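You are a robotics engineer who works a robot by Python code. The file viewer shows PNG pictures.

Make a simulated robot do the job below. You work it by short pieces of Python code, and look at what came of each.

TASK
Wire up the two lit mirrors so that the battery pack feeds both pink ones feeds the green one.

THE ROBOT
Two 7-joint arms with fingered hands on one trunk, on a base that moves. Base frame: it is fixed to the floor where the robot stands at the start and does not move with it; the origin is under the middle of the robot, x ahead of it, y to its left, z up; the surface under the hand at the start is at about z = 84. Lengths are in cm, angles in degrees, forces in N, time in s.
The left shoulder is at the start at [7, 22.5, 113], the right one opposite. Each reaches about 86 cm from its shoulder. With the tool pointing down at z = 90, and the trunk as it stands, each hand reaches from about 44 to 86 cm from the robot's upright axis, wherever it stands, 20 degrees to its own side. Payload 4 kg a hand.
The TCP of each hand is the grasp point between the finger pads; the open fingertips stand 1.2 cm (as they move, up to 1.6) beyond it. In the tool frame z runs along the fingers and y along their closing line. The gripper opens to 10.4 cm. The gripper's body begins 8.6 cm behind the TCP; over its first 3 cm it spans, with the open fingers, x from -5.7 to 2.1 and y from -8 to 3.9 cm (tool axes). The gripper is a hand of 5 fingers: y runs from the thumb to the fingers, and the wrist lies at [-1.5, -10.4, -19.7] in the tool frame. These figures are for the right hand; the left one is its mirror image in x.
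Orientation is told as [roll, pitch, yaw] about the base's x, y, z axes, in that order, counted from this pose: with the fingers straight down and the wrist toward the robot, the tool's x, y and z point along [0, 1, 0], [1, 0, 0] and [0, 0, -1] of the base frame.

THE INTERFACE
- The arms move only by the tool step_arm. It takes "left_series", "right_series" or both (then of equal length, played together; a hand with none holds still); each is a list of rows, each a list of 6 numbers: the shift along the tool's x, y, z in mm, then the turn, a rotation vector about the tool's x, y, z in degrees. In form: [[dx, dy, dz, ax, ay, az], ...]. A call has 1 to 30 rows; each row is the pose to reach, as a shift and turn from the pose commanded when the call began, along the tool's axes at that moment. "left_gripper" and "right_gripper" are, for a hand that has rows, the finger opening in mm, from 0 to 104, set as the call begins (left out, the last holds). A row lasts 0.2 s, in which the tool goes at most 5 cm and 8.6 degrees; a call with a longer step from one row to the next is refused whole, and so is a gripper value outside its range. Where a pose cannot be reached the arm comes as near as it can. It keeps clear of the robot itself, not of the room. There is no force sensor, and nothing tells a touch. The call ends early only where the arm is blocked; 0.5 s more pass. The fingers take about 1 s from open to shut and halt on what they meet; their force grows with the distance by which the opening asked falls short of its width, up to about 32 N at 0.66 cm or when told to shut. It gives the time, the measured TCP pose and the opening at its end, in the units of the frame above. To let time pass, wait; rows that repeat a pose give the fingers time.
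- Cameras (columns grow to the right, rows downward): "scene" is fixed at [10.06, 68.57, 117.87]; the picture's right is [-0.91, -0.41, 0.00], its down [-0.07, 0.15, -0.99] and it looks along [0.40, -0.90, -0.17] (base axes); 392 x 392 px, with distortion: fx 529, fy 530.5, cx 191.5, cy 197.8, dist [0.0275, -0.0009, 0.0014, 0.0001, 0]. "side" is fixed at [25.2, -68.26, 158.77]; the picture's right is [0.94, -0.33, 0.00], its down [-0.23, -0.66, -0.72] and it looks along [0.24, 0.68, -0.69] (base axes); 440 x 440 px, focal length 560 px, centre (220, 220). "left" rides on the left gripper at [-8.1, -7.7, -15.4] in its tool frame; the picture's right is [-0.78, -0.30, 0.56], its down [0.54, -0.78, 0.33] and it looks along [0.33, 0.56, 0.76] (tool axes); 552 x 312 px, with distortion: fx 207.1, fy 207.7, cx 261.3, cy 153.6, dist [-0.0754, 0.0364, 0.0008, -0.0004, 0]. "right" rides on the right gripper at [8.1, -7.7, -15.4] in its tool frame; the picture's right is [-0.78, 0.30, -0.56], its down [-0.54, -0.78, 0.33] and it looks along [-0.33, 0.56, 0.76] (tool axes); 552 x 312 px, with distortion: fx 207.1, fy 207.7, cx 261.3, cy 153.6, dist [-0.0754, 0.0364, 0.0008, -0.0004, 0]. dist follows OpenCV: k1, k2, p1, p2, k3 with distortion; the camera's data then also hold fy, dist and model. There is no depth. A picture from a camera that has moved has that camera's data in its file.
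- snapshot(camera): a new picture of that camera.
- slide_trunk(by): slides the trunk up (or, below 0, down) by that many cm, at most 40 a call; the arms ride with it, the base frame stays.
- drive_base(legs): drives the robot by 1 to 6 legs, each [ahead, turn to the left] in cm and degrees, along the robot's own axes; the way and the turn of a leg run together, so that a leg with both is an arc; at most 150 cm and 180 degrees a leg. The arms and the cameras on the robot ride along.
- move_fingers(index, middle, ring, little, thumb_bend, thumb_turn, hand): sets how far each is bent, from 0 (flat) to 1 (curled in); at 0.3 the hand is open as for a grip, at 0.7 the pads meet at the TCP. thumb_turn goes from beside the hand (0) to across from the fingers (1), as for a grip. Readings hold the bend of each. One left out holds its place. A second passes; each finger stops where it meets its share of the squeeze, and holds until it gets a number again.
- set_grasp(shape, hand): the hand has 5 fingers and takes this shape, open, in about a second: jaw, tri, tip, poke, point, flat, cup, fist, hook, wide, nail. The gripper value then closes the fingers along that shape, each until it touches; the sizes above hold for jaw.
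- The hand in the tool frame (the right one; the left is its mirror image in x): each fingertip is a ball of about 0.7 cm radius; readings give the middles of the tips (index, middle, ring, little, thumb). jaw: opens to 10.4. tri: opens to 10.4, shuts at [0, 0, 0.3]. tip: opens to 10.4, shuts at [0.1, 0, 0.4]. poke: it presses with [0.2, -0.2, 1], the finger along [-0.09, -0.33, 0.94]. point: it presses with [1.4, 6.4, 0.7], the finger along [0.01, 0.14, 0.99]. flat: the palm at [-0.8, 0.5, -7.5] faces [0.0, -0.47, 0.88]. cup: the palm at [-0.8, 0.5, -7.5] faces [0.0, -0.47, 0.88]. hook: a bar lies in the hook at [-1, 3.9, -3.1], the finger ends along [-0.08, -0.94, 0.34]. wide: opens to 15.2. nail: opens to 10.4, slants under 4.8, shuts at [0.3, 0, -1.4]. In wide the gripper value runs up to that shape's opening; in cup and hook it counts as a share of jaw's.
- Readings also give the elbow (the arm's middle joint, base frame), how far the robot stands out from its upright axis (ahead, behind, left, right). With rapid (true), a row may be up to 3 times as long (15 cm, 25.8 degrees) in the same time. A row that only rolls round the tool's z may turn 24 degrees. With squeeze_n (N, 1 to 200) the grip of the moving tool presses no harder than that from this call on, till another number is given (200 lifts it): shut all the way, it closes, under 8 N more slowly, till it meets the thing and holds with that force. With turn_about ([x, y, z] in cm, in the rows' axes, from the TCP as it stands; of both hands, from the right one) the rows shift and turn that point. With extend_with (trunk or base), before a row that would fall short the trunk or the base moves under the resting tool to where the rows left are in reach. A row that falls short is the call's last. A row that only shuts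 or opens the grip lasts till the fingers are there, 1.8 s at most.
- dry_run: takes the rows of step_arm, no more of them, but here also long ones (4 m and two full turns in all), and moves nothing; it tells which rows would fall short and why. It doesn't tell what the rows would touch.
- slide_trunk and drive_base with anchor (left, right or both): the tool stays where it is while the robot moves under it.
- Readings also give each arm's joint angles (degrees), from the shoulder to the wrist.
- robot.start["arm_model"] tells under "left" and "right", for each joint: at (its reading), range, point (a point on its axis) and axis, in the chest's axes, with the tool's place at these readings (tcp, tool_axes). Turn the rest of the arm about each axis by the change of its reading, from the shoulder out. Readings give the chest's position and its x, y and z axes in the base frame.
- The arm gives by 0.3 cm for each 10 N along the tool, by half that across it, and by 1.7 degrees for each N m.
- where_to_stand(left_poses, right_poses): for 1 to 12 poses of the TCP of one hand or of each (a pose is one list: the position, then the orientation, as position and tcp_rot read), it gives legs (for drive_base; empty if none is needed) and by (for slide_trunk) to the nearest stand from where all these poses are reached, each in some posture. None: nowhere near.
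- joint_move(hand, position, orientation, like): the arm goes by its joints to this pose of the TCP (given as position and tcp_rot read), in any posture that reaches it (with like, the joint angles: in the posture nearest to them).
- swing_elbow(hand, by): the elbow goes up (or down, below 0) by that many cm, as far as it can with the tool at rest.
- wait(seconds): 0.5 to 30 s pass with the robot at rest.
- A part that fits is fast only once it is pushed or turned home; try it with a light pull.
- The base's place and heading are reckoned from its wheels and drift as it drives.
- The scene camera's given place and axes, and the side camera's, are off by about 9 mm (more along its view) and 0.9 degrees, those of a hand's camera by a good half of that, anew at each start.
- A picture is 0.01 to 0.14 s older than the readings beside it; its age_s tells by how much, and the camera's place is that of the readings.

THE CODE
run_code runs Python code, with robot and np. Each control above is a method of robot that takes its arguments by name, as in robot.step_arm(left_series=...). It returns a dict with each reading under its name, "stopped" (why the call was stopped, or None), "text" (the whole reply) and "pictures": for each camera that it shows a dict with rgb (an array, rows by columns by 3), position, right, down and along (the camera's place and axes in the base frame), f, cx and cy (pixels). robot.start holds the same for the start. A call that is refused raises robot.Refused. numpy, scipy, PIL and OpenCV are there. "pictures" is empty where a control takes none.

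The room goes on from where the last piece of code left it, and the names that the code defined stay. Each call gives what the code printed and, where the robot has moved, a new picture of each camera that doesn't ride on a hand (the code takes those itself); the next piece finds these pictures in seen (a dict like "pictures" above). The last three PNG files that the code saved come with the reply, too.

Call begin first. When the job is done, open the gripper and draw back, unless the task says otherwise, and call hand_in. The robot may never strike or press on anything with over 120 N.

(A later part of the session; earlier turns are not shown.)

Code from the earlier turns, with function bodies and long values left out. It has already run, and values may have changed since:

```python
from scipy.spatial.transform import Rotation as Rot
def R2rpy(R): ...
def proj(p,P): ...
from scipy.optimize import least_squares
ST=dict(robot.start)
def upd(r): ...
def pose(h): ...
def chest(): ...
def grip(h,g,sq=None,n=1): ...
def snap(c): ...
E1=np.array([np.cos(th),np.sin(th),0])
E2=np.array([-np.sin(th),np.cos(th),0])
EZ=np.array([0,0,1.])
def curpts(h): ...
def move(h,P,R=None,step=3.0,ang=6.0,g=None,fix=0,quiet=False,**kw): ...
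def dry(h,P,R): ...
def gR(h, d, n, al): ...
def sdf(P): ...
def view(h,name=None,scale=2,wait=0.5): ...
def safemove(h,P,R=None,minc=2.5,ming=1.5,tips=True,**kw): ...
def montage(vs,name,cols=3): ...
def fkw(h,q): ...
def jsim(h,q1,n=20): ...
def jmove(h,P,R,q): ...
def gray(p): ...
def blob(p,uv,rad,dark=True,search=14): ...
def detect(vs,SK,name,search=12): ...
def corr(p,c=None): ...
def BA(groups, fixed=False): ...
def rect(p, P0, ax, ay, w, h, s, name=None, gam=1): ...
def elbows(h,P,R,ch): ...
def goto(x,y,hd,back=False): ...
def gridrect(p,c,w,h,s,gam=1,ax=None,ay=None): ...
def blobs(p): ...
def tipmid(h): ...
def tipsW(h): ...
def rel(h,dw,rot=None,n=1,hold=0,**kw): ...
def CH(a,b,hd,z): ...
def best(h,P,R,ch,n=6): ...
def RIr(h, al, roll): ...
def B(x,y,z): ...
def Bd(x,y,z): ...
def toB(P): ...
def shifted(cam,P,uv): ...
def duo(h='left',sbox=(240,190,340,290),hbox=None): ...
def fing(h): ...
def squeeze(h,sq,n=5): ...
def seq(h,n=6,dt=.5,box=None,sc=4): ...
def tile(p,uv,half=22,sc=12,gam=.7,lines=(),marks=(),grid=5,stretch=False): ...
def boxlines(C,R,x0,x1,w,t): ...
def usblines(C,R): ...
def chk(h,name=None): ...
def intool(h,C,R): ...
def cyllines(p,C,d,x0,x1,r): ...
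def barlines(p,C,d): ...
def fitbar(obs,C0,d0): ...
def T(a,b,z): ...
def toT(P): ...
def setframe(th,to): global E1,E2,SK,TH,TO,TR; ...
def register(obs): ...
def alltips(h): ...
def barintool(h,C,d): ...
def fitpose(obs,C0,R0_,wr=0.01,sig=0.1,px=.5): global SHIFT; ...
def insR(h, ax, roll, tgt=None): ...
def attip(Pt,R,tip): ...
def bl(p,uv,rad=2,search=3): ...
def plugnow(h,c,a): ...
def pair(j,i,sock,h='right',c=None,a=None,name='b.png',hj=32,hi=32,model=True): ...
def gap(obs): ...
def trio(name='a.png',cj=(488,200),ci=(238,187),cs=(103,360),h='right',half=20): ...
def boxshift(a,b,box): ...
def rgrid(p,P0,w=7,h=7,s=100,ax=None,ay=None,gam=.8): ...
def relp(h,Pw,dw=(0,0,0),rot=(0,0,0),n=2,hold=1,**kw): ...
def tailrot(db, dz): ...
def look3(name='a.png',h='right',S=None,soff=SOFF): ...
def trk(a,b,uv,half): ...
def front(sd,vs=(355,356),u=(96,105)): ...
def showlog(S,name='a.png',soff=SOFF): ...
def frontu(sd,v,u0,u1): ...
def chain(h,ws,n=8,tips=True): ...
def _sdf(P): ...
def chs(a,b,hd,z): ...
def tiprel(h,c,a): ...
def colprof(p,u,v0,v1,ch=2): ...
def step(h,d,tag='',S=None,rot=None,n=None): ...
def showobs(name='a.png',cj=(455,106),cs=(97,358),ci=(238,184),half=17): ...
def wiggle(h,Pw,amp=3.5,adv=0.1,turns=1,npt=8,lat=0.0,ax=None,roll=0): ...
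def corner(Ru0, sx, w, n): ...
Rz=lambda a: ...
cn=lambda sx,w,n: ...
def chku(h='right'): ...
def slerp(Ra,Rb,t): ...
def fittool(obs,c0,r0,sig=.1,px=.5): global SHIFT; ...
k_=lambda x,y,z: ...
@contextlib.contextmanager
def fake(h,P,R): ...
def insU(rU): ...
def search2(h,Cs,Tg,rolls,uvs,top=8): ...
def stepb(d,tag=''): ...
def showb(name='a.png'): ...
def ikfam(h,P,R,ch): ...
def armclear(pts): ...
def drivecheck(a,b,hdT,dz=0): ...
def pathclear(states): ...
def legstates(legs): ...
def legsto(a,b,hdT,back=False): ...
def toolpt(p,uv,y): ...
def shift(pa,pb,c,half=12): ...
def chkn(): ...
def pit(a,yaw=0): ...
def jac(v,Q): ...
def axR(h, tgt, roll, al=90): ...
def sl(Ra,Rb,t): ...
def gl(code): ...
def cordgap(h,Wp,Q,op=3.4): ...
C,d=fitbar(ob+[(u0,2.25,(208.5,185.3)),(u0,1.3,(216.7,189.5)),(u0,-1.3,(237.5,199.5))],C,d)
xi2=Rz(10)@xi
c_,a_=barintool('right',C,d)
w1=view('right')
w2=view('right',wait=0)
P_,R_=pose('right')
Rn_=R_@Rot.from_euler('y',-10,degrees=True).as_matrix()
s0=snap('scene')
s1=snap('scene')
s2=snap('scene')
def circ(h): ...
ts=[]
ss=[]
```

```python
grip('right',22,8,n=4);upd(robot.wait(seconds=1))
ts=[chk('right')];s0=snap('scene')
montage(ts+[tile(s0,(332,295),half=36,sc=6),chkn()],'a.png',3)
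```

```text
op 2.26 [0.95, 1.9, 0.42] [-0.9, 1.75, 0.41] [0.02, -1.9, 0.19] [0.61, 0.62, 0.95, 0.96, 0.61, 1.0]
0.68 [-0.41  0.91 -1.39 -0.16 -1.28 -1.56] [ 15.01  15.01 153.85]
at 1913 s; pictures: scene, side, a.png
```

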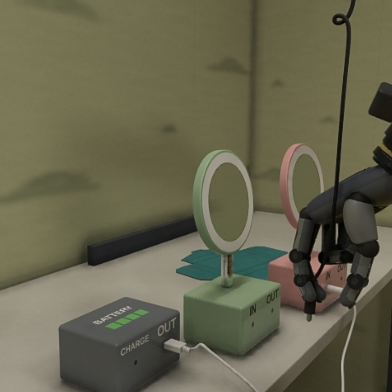

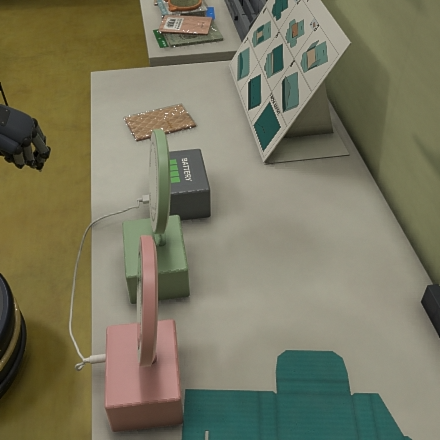

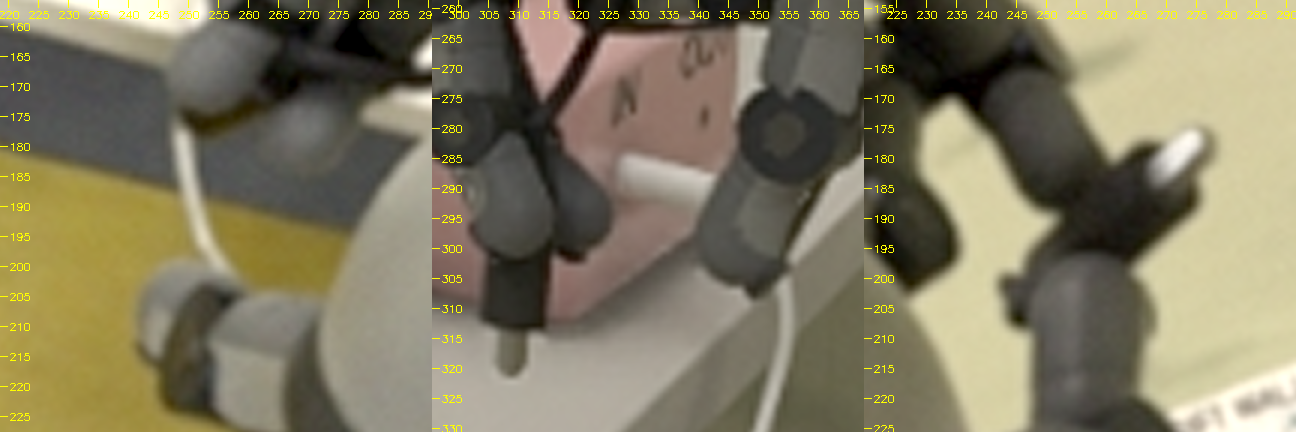

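```python
P_,R_=pose('right');Pgr=P_.copy();Rgr=R_.copy()
rel('right',EZ*3.5+R_[:,1]*1.0-xi2*.8,n=5,hold=1)
w1=view('right',wait=1);s0=snap('scene')
montage([tile(w1,(250,195),half=36,sc=6,stretch=True,lines=barlines(w1,C,d)),tile(s0,(328,285),half=36,sc=6),chkn()],'a.png',3)
```

```text
0.68 [-0.41  0.91 -1.39 -0.16 -1.28 -1.56] [ 15.02  15.   153.85]
at 1916 s; pictures: scene, side, a.png
```

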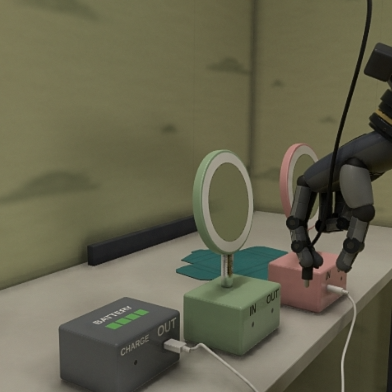

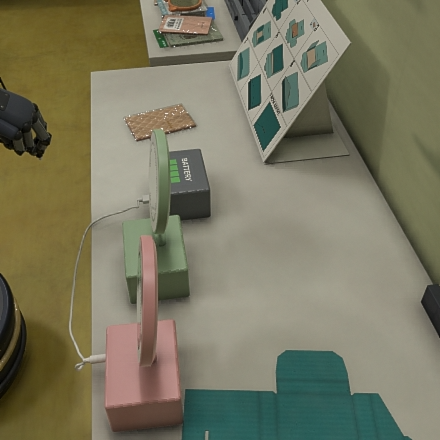

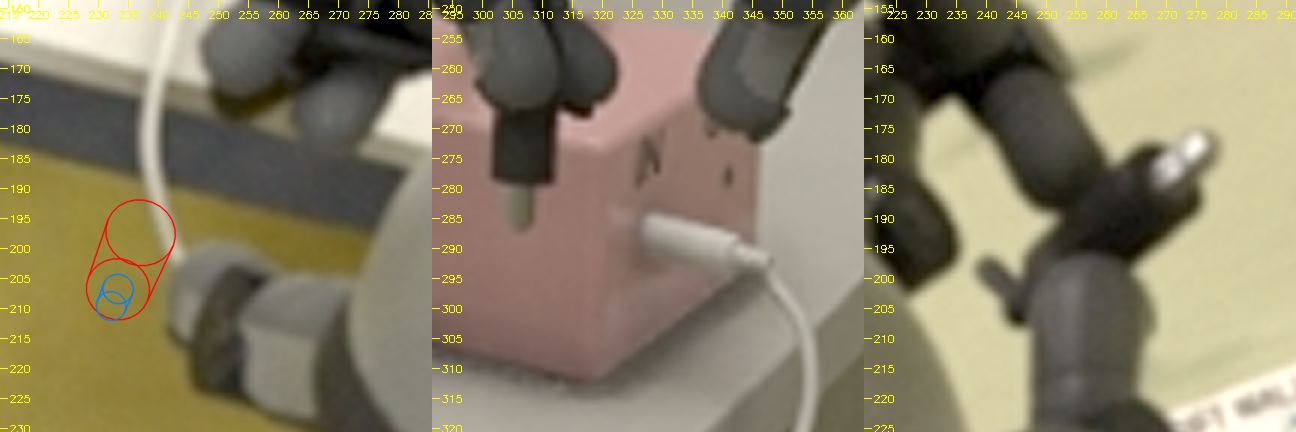

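```python
move('right',Pgr+EZ*.3,Rgr,step=1.2)
upd(robot.move_fingers(index=0.35,hand='right'));ts=[chk('right'),tile(snap('scene'),(322,290),half=36,sc=6)]
montage(ts+[chkn()],'a.png',3)
```

```text
moved right err 0.1 0.0
op 4.83 [1.04, 4.43, 0.51] [-0.52, 1.88, 0.42] [0.02, -1.9, 0.19] [0.41, 0.61, 0.95, 0.96, 0.6, 1.0]
0.67 [-0.41  0.91 -1.39 -0.27 -1.35 -1.48] [ 15.02  15.   153.85]
at 1918 s; pictures: scene, side, a.png
```

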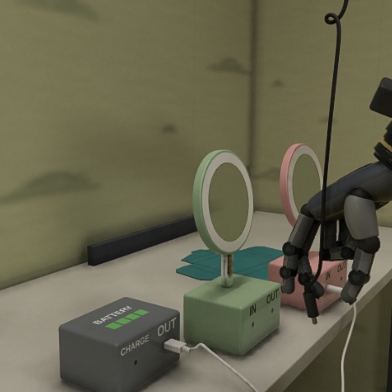

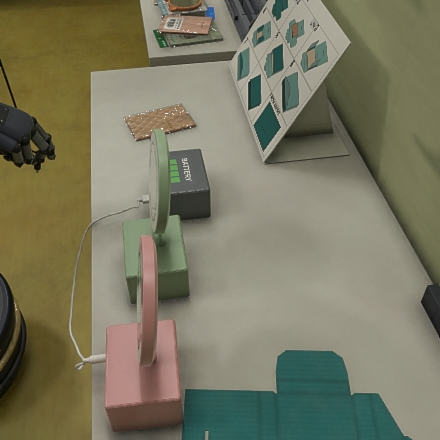

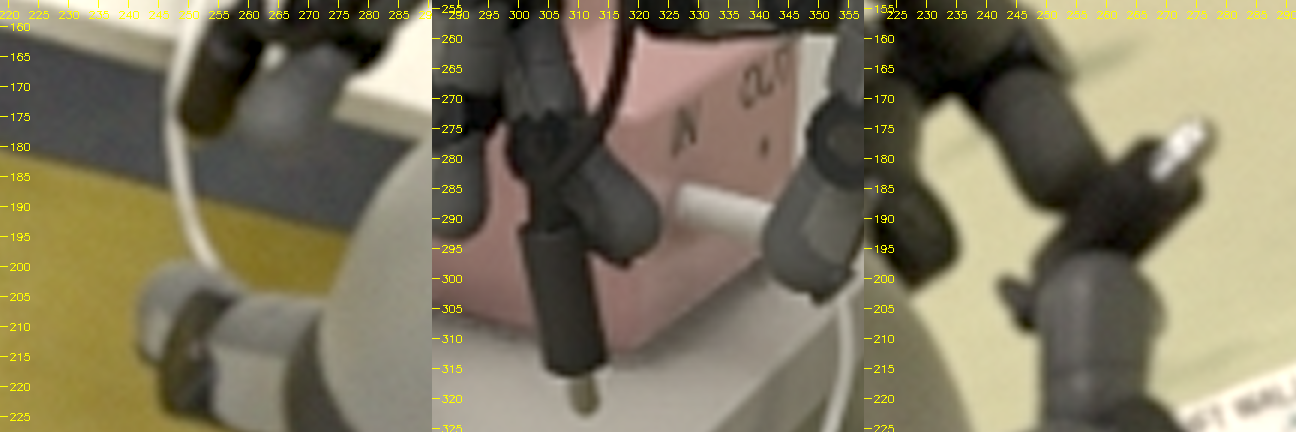

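```python
rel('right',-xi2*4.2+EZ*.8,n=5)
grip('right',30,5,n=3);print(np.array(ST['right_fingertips']))
us=[view('right',wait=1.5)];s0=snap('scene')
safemove('right',C-Rz(-35)@xi2*4.2+EZ*1.5,Rz(-35)@Rgr,minc=4,step=3,ang=8);us.append(view('right',wait=0))
montage([tile(v,proj(corr(v),C)[0],half=27,sc=12,stretch=True,lines=barlines(v,C,d)) for v in us]+[tile(s0,(328,295),half=36,sc=9)],'a.png',3);chkn();
```

```text
[[ 0.84  2.13  0.47]
 [-0.88  2.2   0.38]
 [-2.49 -0.71 -5.55]
 [-3.6  -0.79 -6.02]
 [-0.09 -2.31  0.27]]
moved right err 0.25 0.4
0.59 [-0.31  0.92 -1.29 -0.16 -1.33 -1.52] [ 15.    15.04 153.86]
at 1927 s; pictures: scene, side, a.png
```

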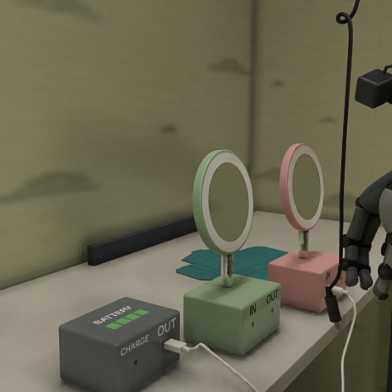

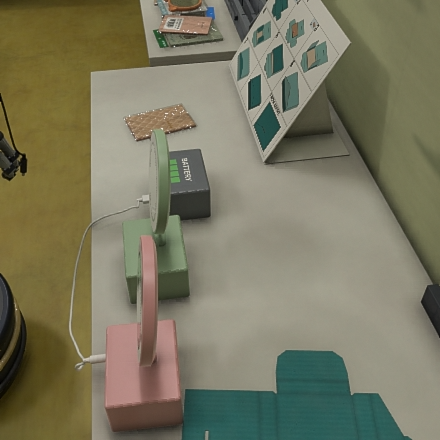

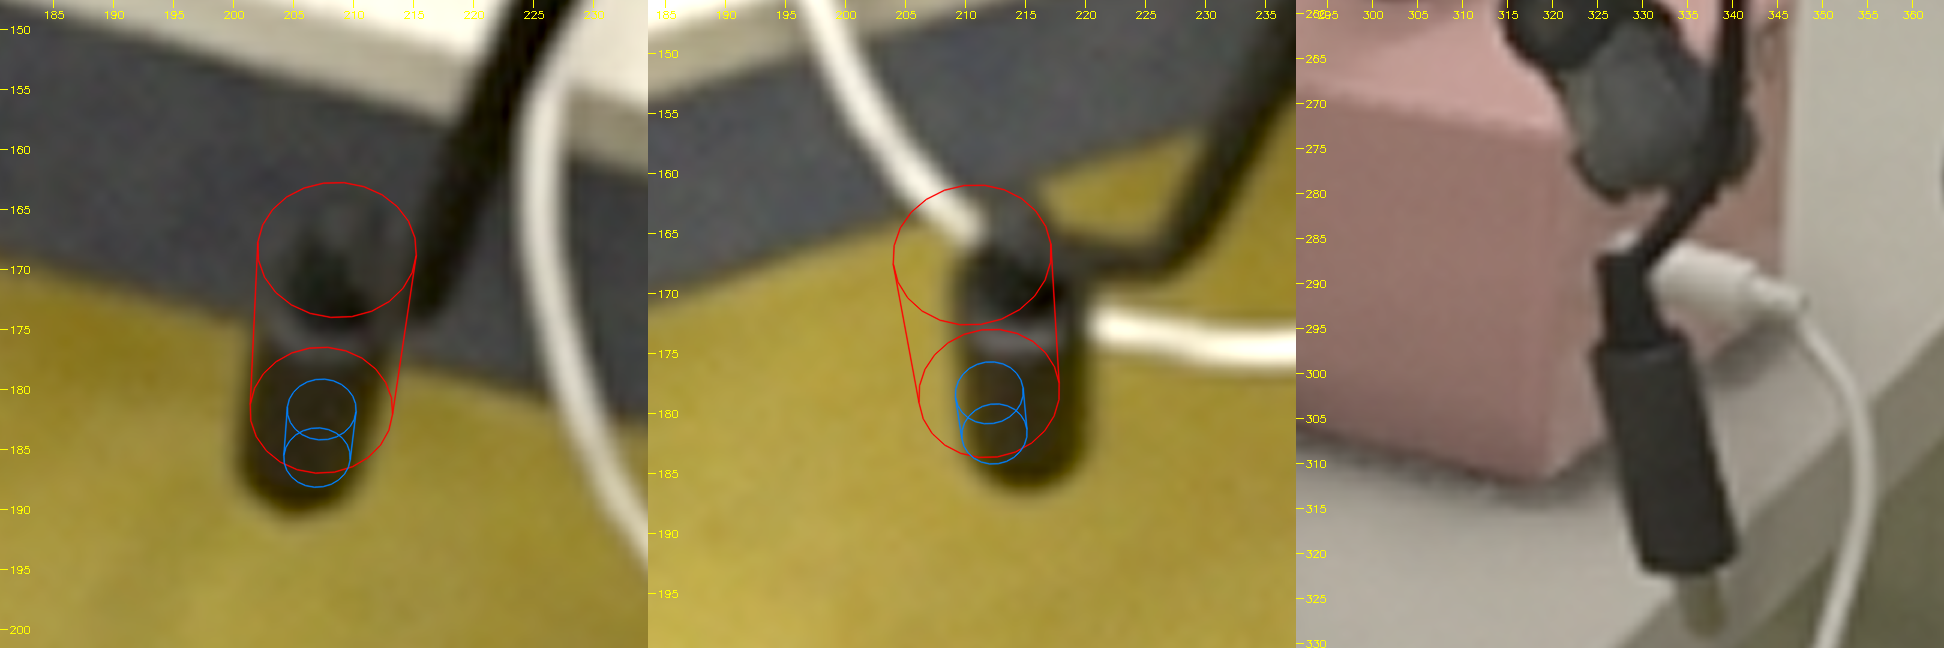

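```python
def ff(x):
    Cn=C+x[:3];dn=d+np.r_[x[3:5],0];dn/=np.linalg.norm(dn);r=[]
    for v,s_,uv in [(us[0],-1.3,(207.3,171.5)),(us[0],1.3,(205.3,186)),(us[1],-1.3,(214.7,170.5)),(us[1],1.3,(215,182))]: r+=list(proj(corr(v),Cn+dn*s_)[0]-uv)
    r+=list(proj(s0,Cn+dn*1.3)[0]-proj(s0,C+d*1.3)[0]-np.array([335-332.5,321-311.7]))
    return np.r_[r,x[3:5]*10]
s_=least_squares(ff,np.zeros(5));print(s_.x,s_.fun.round(1))
C=C+s_.x[:3];d=d+np.r_[s_.x[3:5],0];d/=np.linalg.norm(d)
PG=C+d*.1-Rgr@np.array([0,0.03,.35])
safemove('right',PG-xi2*3,Rgr,minc=4,step=2,ang=7,quiet=True)
safemove('right',PG,Rgr,minc=4,step=1,fix=1);barintool('right',C,d)
grip('right',19,5,n=2)
w1=view('right',wait=0);s0=snap('scene')
montage([tile(w1,(255,188),half=36,sc=6,stretch=True,lines=barlines(w1,C,d)),tile(s0,(332,298),half=36,sc=6),chkn()],'a.png',3)
```

```text
[-0.25 -0.11 -0.88 -0.04  0.04] [ 2.   1.9  1.6  0.6 -2.6  0.  -2.   0.4  0.1 -1.1 -0.4  0.4]
moved right err 0.06 0.3
centre [0.03 0.1  0.25] axis [-0.34 -0.12  0.93] alpha 109.9 yaw -7.0
0.59 [-0.31  0.92 -1.29 -0.16 -1.33 -1.52] [ 15.02  15.01 153.85]
at 1932 s; pictures: scene, side, a.png
```

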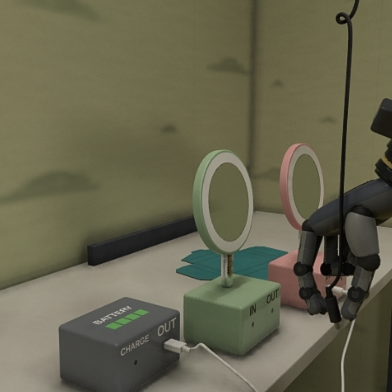

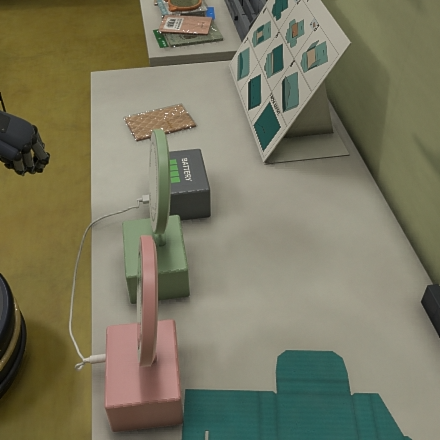

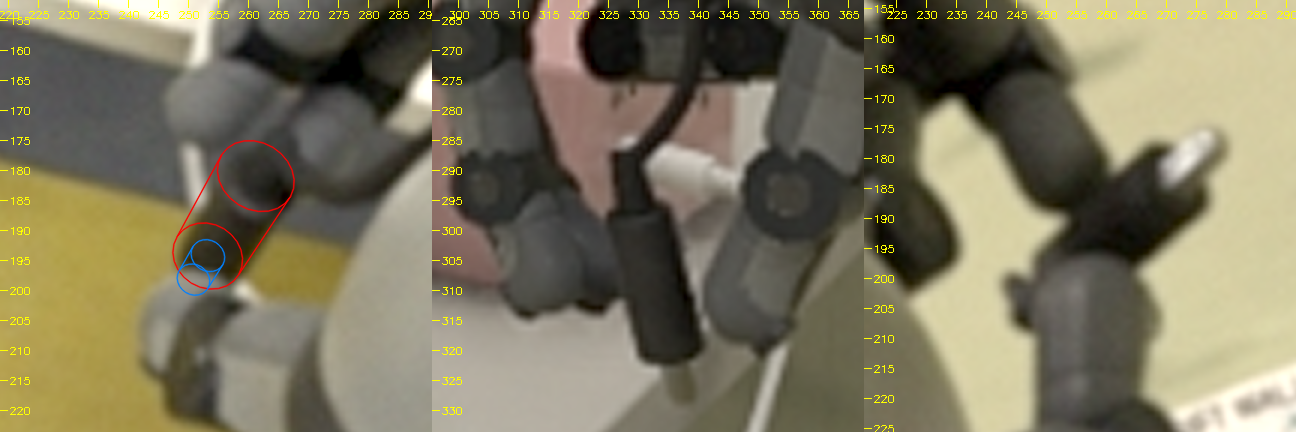

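```python
grip('right',0,4,n=8);upd(robot.wait(seconds=.5));ts=[chk('right')];ss=[snap('scene')];circ('right')
upd(robot.wait(seconds=6));ts.append(chk('right'));ss.append(snap('scene'));circ('right')
print(trk(ss[0],ss[1],(331,324),8))
montage(ts+[chkn()]+[tile(s,(332,300),half=36,sc=6) for s in ss],'a.png',3)
```

```text
op 0.45 [0.82, 0.48, 0.29] [-0.69, 0.92, 0.4] [0.11, -1.14, 0.31] [0.71, 0.67, 0.99, 1.0, 0.67, 1.0]
circ [-0.16 -0.06] 1.11
op 0.45 [0.82, 0.48, 0.29] [-0.69, 0.92, 0.4] [0.11, -1.14, 0.31] [0.71, 0.67, 0.99, 1.0, 0.67, 1.0]
circ [-0.16 -0.06] 1.11
[-0.01  0.02]
0.6 [-0.34  0.92 -1.33 -0.28 -1.31 -1.51] [ 15.01  15.   153.85]
at 1940 s; pictures: scene, side, a.png
```

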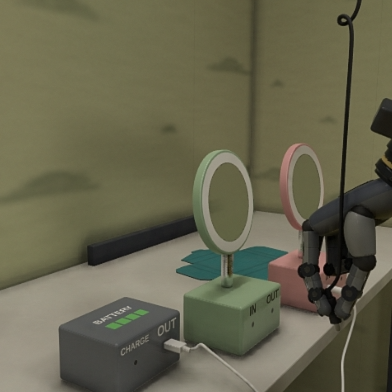

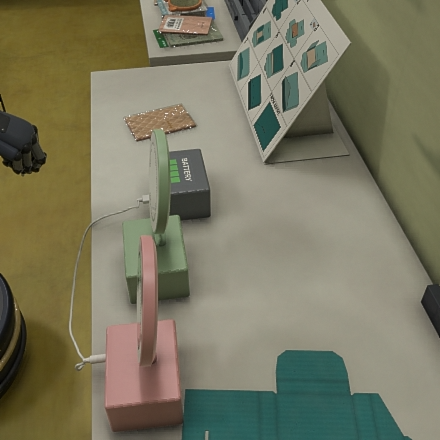

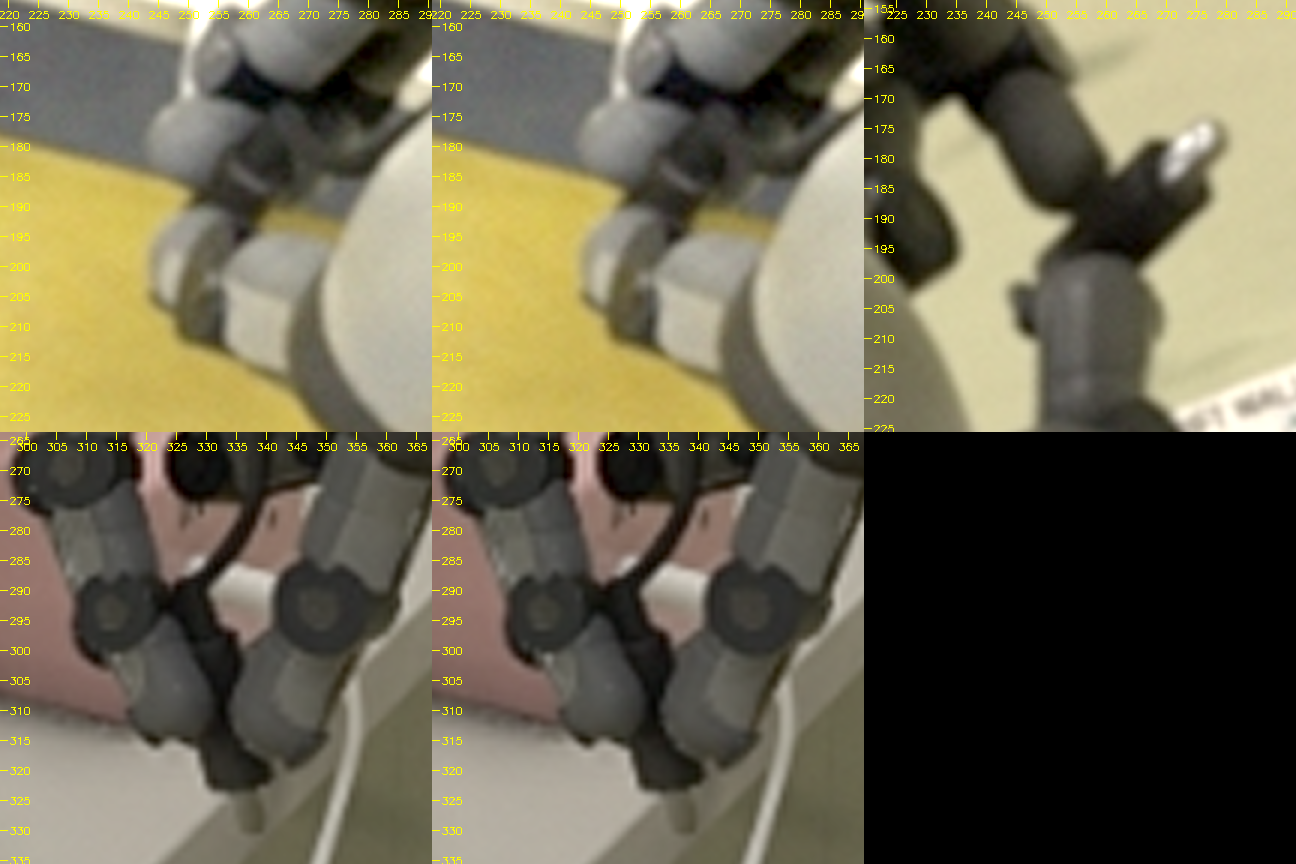

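```python
P_,R_=pose('left')
Wl=[(T(15,19,149),R_),(T(15,36,136),R_),(T(14,46,112),R_)]
chain('left',Wl,tips=False)
for Pq,Rq in Wl:
    if safemove('left',Pq,Rq,minc=4,step=2,tips=False) is None: break
ts=[chk('right'),tile(snap('scene'),(332,300),half=36,sc=6),chkn()];circ('right')
montage(ts,'a.png',3)
```

```text
left [ 15.  19. 149.] [ -0. -42.  -3.] 0 err 0.0 (45.5, 'gdisc', 'thumb') og 23.0 [ 133.   -2. -112.   93.   67. -114.  117.] [  3.  45. 165.]
  left [ 15.  36. 136.] [ -0. -42.  -3.] 0 err 0.0 (43.5, 'gdisc', 'thumb') og 18.9 [ 133.   13. -127.  134.   68. -114.  150.] [  7.  52. 165.]
  left [ 14.  46. 112.] [ -0. -42.  -3.] 0 err 5.78 (31.2, 'table', 'thumb') og 10.4 [  98.   15. -146.  129.   45. -114.  170.] [ 15.  50. 146.]
moved left err 0.27 0.1
moved left err 0.24 0.3
NOT MOVED {'err': np.float64(5.74), 'worst': (31.2, 'table', 'thumb', np.float64(1.0)), 'og': 10.4, 'q': array([  99.,   15., -146.,  129.,   46., -114.,  171.]), 'elb': array([ 23.,  44., 147.])}
op 0.45 [0.82, 0.48, 0.29] [-0.69, 0.92, 0.4] [0.11, -1.14, 0.31] [0.71, 0.67, 0.99, 1.0, 0.67, 1.0]
0.6 [-0.34  0.92 -1.33 -0.28 -1.31 -1.51] [ 15.18  36.11 135.88]
circ [-0.16 -0.06] 1.11
at 1945 s; pictures: scene, side, a.png
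```

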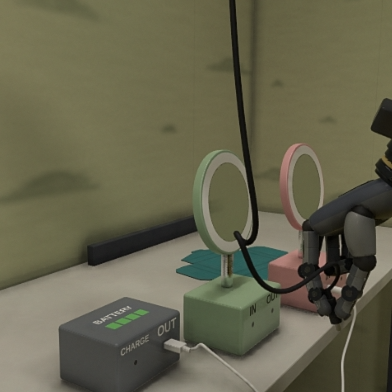

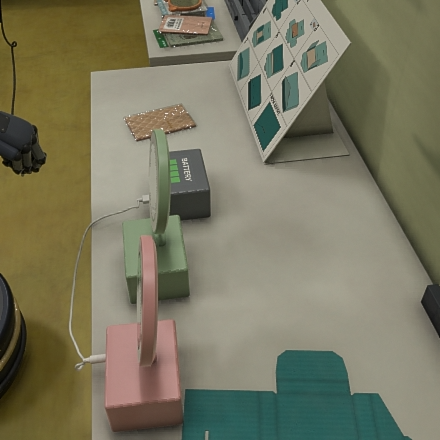

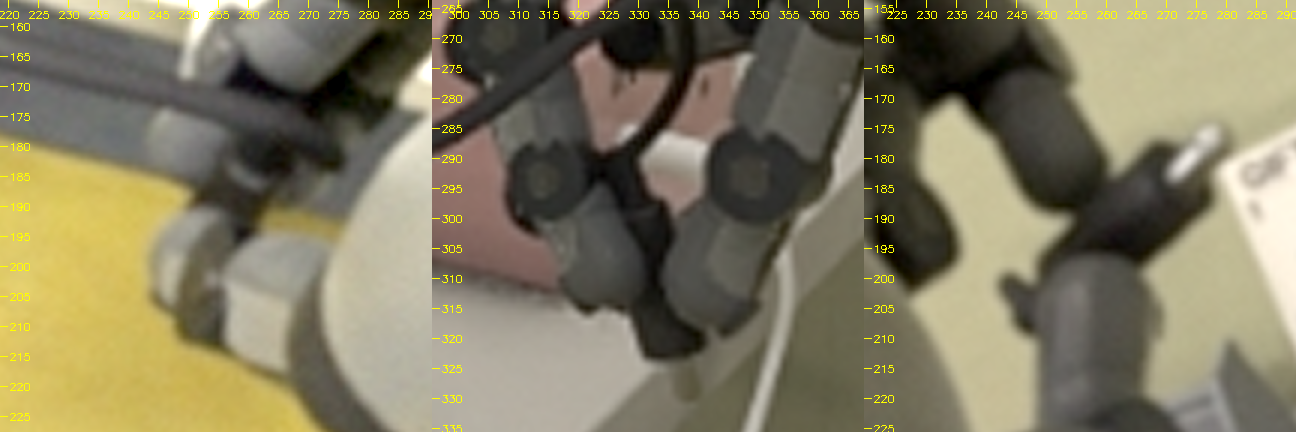

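```python
def dirT(a): return E1*np.cos(np.radians(a))+E2*np.sin(np.radians(a))
for tg in [(18,18,152),(18,25,152),(15,10,152)]:
  for an in (-60,-30,0):
    for al in (0,30,60):
        b=best('right',T(*tg),gR('right',-EZ,dirT(an),al),chest(),n=4)
        if b and b[0]>15: print('R',tg,an,al,b)
for tg in [(18,18,99),(18,25,99)]:
  for ia in (-180,-150,-120,-90,-60):
    b=best('left',T(*tg),gR('left',-EZ,-dirT(ia),112),chest());print('L',tg,ia,b)
```

```text
R (18, 18, 152) -60 0 (29, [114, 10, -95, 107, 22, -86, 7], [-16.0, 3.0, 157.0])
R (18, 18, 152) -60 30 (36, [124, 13, -93, 96, 58, -73, 10], [-20.0, 4.0, 161.0])
R (18, 18, 152) -60 60 (33, [111, 11, -71, 79, 75, -82, -2], [-17.0, 2.0, 156.0])
R (18, 18, 152) -30 0 (28, [121, 29, -105, 116, 14, -44, 16], [-25.0, -3.0, 159.0])
R (18, 18, 152) -30 30 (43, [104, 25, -71, 101, 65, -59, -27], [-21.0, -4.0, 151.0])
R (18, 18, 152) -30 60 (36, [104, 14, -60, 75, 90, -79, -37], [-17.0, 1.0, 152.0])
R (18, 18, 152) 0 0 (39, [107, 40, -93, 105, -34, 5, 48], [-29.0, -8.0, 151.0])
R (18, 18, 152) 0 30 (53, [103, 30, -73, 89, -66, 48, 97], [-24.0, -6.0, 151.0])
R (18, 18, 152) 0 60 (30, [131, 12, -117, 58, -12, 68, 83], [-21.0, 5.0, 164.0])
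R (18, 25, 152) -60 0 (22, [115, -1, -93, 103, 24, -93, 8], [-13.0, 9.0, 157.0])
R (18, 25, 152) -60 30 (26, [125, 3, -90, 93, 59, -79, 14], [-17.0, 8.0, 162.0])
R (18, 25, 152) -60 60 (27, [113, 4, -71, 78, 74, -84, 5], [-14.0, 6.0, 157.0])
R (18, 25, 152) -30 0 (28, [90, 16, -70, 116, 17, -64, -20], [-17.0, -1.0, 144.0])
R (18, 25, 152) -30 30 (42, [119, 19, -87, 102, 67, -51, -10], [-21.0, 0.0, 159.0])
R (18, 25, 152) -30 60 (31, [105, 8, -62, 77, 87, -78, -28], [-15.0, 3.0, 153.0])
R (18, 25, 152) 0 0 (35, [116, 32, -103, 109, -26, -8, 47], [-26.0, -5.0, 156.0])
R (18, 25, 152) 0 30 (48, [110, 25, -81, 93, -70, 40, 109], [-22.0, -3.0, 154.0])
R (18, 25, 152) 0 60 (30, [133, 7, -116, 63, -12, 61, 89], [-20.0, 7.0, 165.0])
R (15, 10, 152) -60 0 (28, [134, 19, -118, 116, 27, -71, 25], [-25.0, 2.0, 165.0])
R (15, 10, 152) -60 30 (41, [124, 26, -94, 103, 59, -68, 5], [-25.0, -2.0, 160.0])
R (15, 10, 152) -60 60 (33, [109, 23, -69, 84, 78, -82, -9], [-21.0, -2.0, 154.0])
R (15, 10, 152) -30 0 (25, [98, 44, -79, 119, 27, -39, -18], [-30.0, -9.0, 147.0])
R (15, 10, 152) -30 30 (41, [98, 36, -63, 103, 72, -60, -40], [-26.0, -7.0, 148.0])
R (15, 10, 152) -30 60 (33, [101, 23, -57, 76, 93, -82, -45], [-20.0, -3.0, 151.0])
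R (15, 10, 152) 0 0 (41, [100, 50, -85, 103, -26, 18, 37], [-34.0, -10.0, 147.0])
R (15, 10, 152) 0 30 (57, [100, 39, -69, 87, -59, 55, 86], [-28.0, -8.0, 149.0])
R (15, 10, 152) 0 60 (31, [112, 22, -79, 57, -49, 84, 94], [-21.0, -2.0, 155.0])
L (18, 18, 99) -180 (41, [69, 18, -103, 48, -44, 45, 131], [13.0, 52.0, 131.0])
L (18, 18, 99) -150 (52, [58, 29, -86, 72, 78, -29, 17], [13.0, 59.0, 128.0])
L (18, 18, 99) -120 (53, [52, 30, -83, 85, 26, -43, 84], [11.0, 61.0, 125.0])
L (18, 18, 99) -90 (46, [56, 23, -91, 87, 15, -68, 123], [11.0, 56.0, 126.0])
L (18, 18, 99) -60 (23, [46, 10, -75, 77, 5, -92, 134], [6.0, 51.0, 121.0])
L (18, 25, 99) -180 (54, [53, 31, -73, 63, 105, -54, -39], [12.0, 61.0, 126.0])
L (18, 25, 99) -150 (61, [49, 40, -76, 83, 75, -33, 14], [11.0, 67.0, 126.0])
L (18, 25, 99) -120 (49, [51, 41, -85, 95, 24, -41, 87], [11.0, 67.0, 127.0])
L (18, 25, 99) -90 (45, [42, 33, -76, 99, 7, -70, 113], [9.0, 64.0, 122.0])
L (18, 25, 99) -60 (22, [13, -1, -30, 92, -33, -84, 97], [-10.0, 54.0, 112.0])
at 1945 s; pictures: none, as the robot has not moved
```

```python
Pl_,Rl_=pose('left');Rl2=gR('left',dirT(-95),-EZ,0)
print(R2rpy(Rl_),R2rpy(Rl2))
Wl=[(T(17,42,122),sl(Rl_,Rl2,.6)),(T(17,45,108),Rl2)]
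chain('left',Wl,tips=False)
Pr_,Rr_=pose('right');RH=gR('right',-EZ,dirT(-30),30)
Wr=[(T(15,17,110),sl(Rr_,RH,.3)),(T(17,17,128),sl(Rr_,RH,.8)),(T(18,18,140),RH),(T(18,18,152),RH)]
with fake('left',*Wl[-1]): chain('right',Wr)
```

```text
[ -0.6 -41.4  -2.7] [  0.     0.   -18.75]
  left [ 17.  42. 122.] [  1. -17. -13.] 27 err 0.0 (38.6, 'gdisc', 'index') og 16.0 [ 128.   31. -146.  140.   48.  -85.  144.] [ 12.  62. 160.]
  left [ 17.  45. 108.] [  0.   0. -19.] 18 err 0.0 (26.3, 'table', 'ring') og 10.9 [ 106.   48. -146.  130.   31.  -69.  130.] [ 15.  70. 148.]
fake 0.001372421813485791 [ 104.   50. -143.  130.   31.  -71.  127.]
  right [ 15.  17. 110.] [-7. -6. -5.] 30 err 0.0 (16.3, 'table', 'itip') og 7.5 [ 55.  22. -72.  97.  32. -62.  30.] [-23.  -1. 126.]
  right [ 17.  17. 128.] [-46.  -6.  33.] 50 err 0.0 (18.6, 'gdisc', 'little') og 7.8 [ 75.  27. -77. 111.  34. -58.  -1.] [-22.  -4. 136.]
  right [ 18.  18. 140.] [-60.   0.  46.] 20 err 0.0 (26.4, 'gdisc', 'itip') og 15.2 [ 89.  28. -75. 110.  48. -55. -20.] [-21.  -5. 144.]
  right [ 18.  18. 152.] [-60.   0.  46.] 0 err 0.0 (35.2, 'gdisc', 'ttip') og 22.0 [102.  24. -69. 101.  65. -61. -28.] [-20.  -4. 150.]
at 1945 s; pictures: none, as the robot has not moved
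```

```python
ok=True
for Pq,Rq in Wl:
    if safemove('left',Pq,Rq,minc=4,step=2,ang=4,tips=False) is None: ok=False;break
ts=[chkn(),chk('right')]
if ok:
  for Pq,Rq in Wr[:3]:
    if safemove('right',Pq,Rq,minc=4,step=2,ang=5) is None: break
ts+=[chk('right'),chkn()];circ('right')
montage(ts,'a.png',4)
```

```text
moved left err 0.21 0.2
moved left err 0.12 0.2
0.6 [-0.34  0.92 -1.33 -0.28 -1.31 -1.51] [ 17.09  45.05 108.05]
op 0.45 [0.82, 0.48, 0.29] [-0.69, 0.92, 0.4] [0.11, -1.14, 0.31] [0.71, 0.67, 0.99, 1.0, 0.67, 1.0]
moved right err 0.14 0.4
moved right err 0.22 0.2
moved right err 0.22 0.2
op 0.4 [0.83, 0.53, 0.36] [-0.69, 0.92, 0.4] [0.02, -1.0, 0.36] [0.7, 0.67, 0.99, 1.0, 0.68, 1.0]
0.59 [-0.34  0.92 -1.33 -0.23 -1.28 -1.47] [ 17.05  45.06 108.07]
circ [-0.1   0.05] 1.05
at 1955 s; pictures: scene, side, a.png
```

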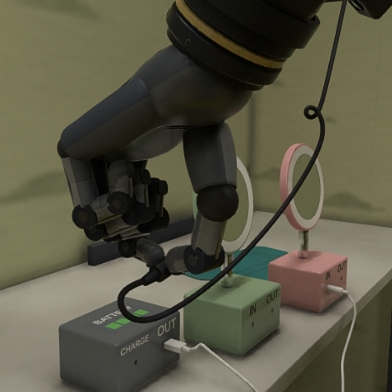

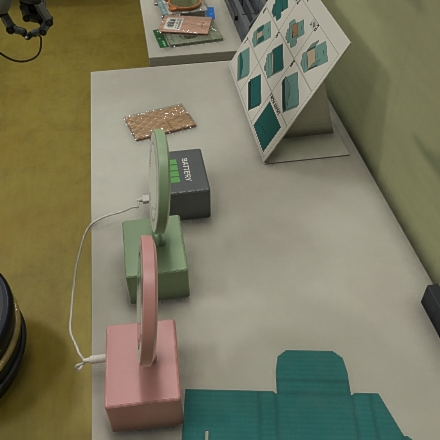

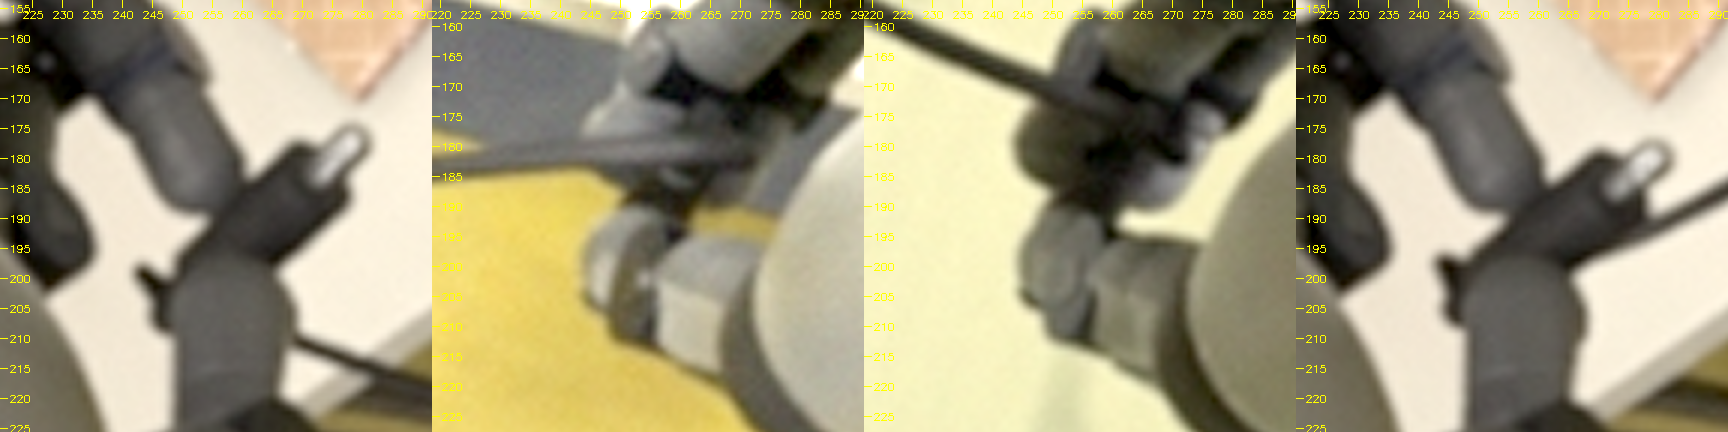

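```python
safemove('left',T(18,33,105),Rl2,minc=4,step=1.5,tips=False)
safemove('right',T(17,17,146),RH,minc=4,step=1.5)
ts=[chk('right')];circ('right');s0=snap('scene')
montage(ts+[chkn()],'a.png',2)
```

```text
moved left err 0.22 0.3
moved right err 0.27 0.3
op 0.4 [0.83, 0.53, 0.36] [-0.69, 0.92, 0.4] [0.02, -1.0, 0.36] [0.7, 0.68, 0.99, 1.0, 0.67, 1.0]
circ [-0.1   0.05] 1.05
0.57 [-0.34  0.92 -1.33 -0.36 -1.31 -1.47] [ 17.73  33.05 104.96]
at 1960 s; pictures: scene, side, a.png
```

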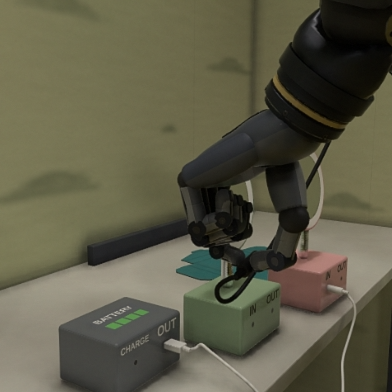

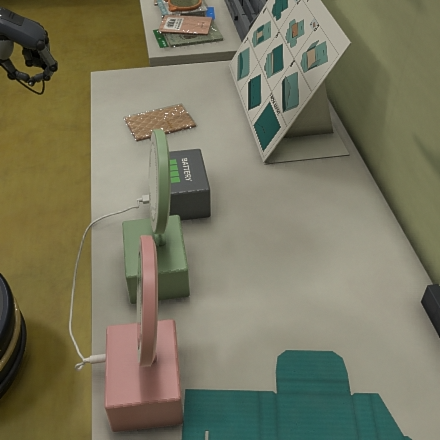

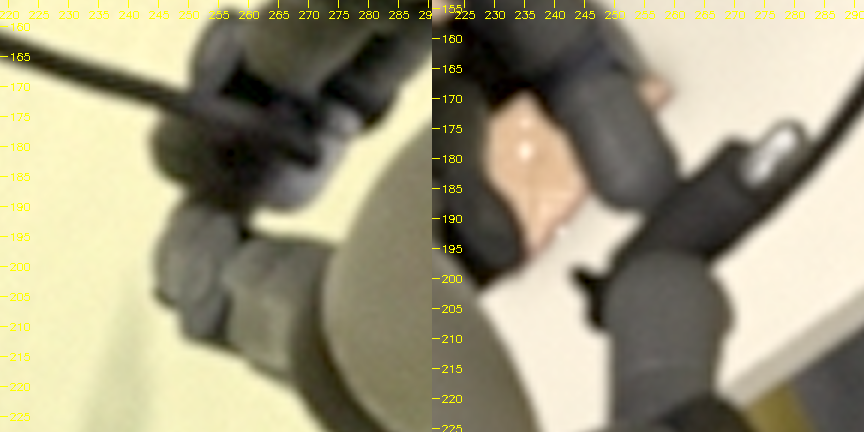

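```python
grip('left',50,5,n=5);upd(robot.wait(seconds=2))
ts=[chk('right')];circ('right');p=view('left','b.png',wait=0)
montage(ts,'a.png',1)
```

```text
op 0.43 [0.88, 0.64, 0.4] [-0.85, 1.05, 0.33] [-0.01, -1.04, 0.31] [0.7, 0.68, 0.99, 1.0, 0.67, 1.0]
circ [-0.16  0.11] 1.16
at 1964 s; pictures: scene, side, b.png, a.png
```

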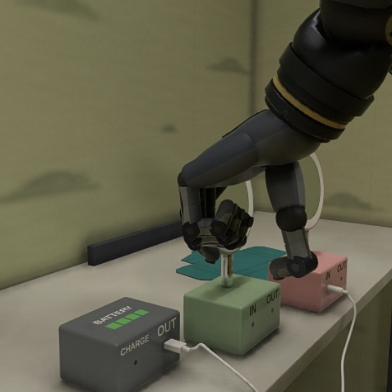

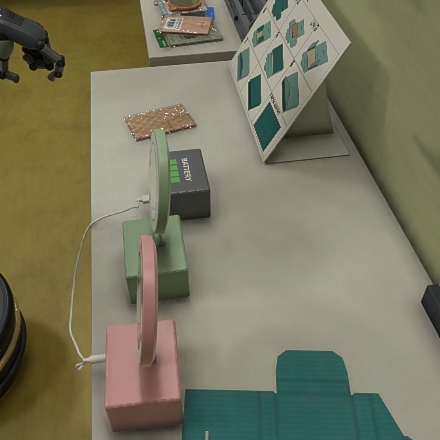

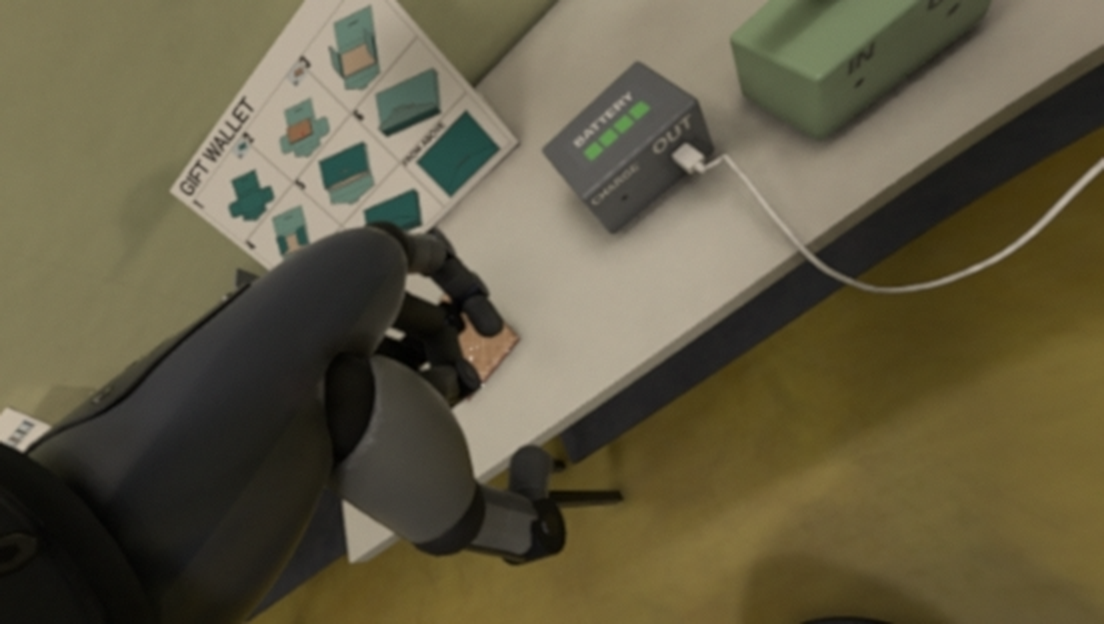

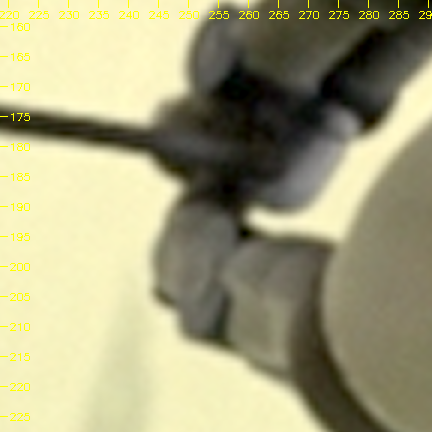

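```python
p=view('right','b.png',wait=0);print(toT(p['P']),toT(p['position']))
for Q in (T(13,19,95),T(11,19,95),T(15,19,95)): print(proj(seen['scene'],Q)[0],proj(seen['side'],Q)[0],proj(corr(p),Q)[0])
```

```text
[ 16.95  17.24 145.98] [ -1.87  19.36 146.57]
[375.07 336.7 ] [  1.9  187.51] [-974.33 -196.92]
[395.34 342.09] [ -9.83 188.25] [-1685.77  -404.58]
[355.73 331.56] [ 13.6  186.78] [-599.38  -87.99]
at 1967 s; pictures: b.png
```

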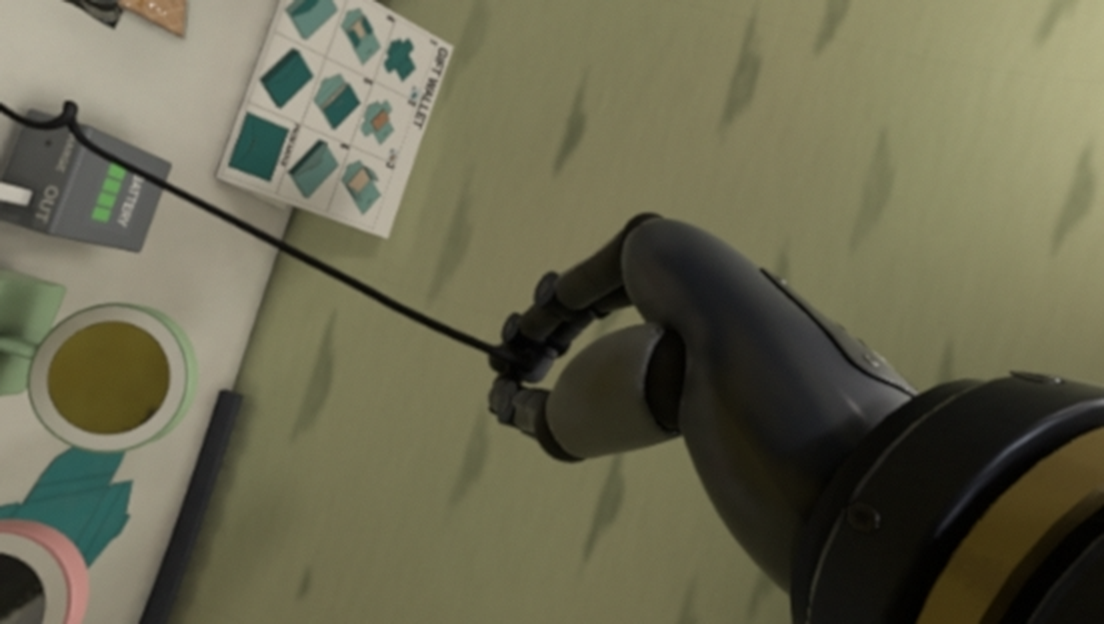

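```python
safemove('left',T(18,42,106),Rl2,minc=4,step=2.5,tips=False)
safemove('right',T(23,16,152),RH,minc=4,step=.8)
upd(robot.set_grasp(shape='tri',hand='left'));grip('left',30,4,n=4)
ts=[chk('right')];circ('right');montage(ts,'a.png',1)
```

```text
moved left err 0.3 0.6
moved right err 0.23 0.3
op 0.38 [0.88, 0.64, 0.4] [-0.78, 0.85, 0.37] [0.11, -0.98, 0.2] [0.7, 0.68, 0.99, 1.0, 0.68, 1.0]
circ [-0.03  0.08] 1.07
at 1976 s; pictures: scene, side, a.png
```

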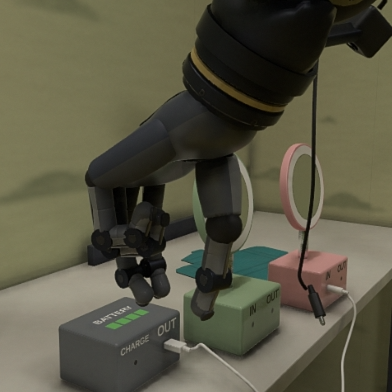

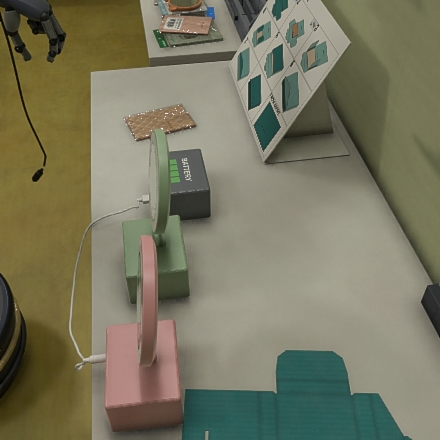

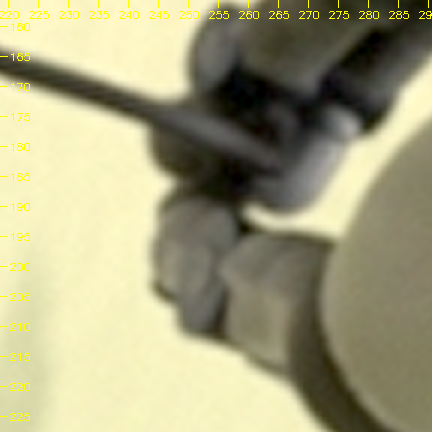

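```python
upd(robot.wait(seconds=1.5));sA=snap('scene');sB=snap('side')
montage([tile(sA,(314,298),half=32,sc=12),tile(sB,(38,168),half=24,sc=16)],'a.png',2)
```

```text
at 1980 s; pictures: scene, side, a.png
```

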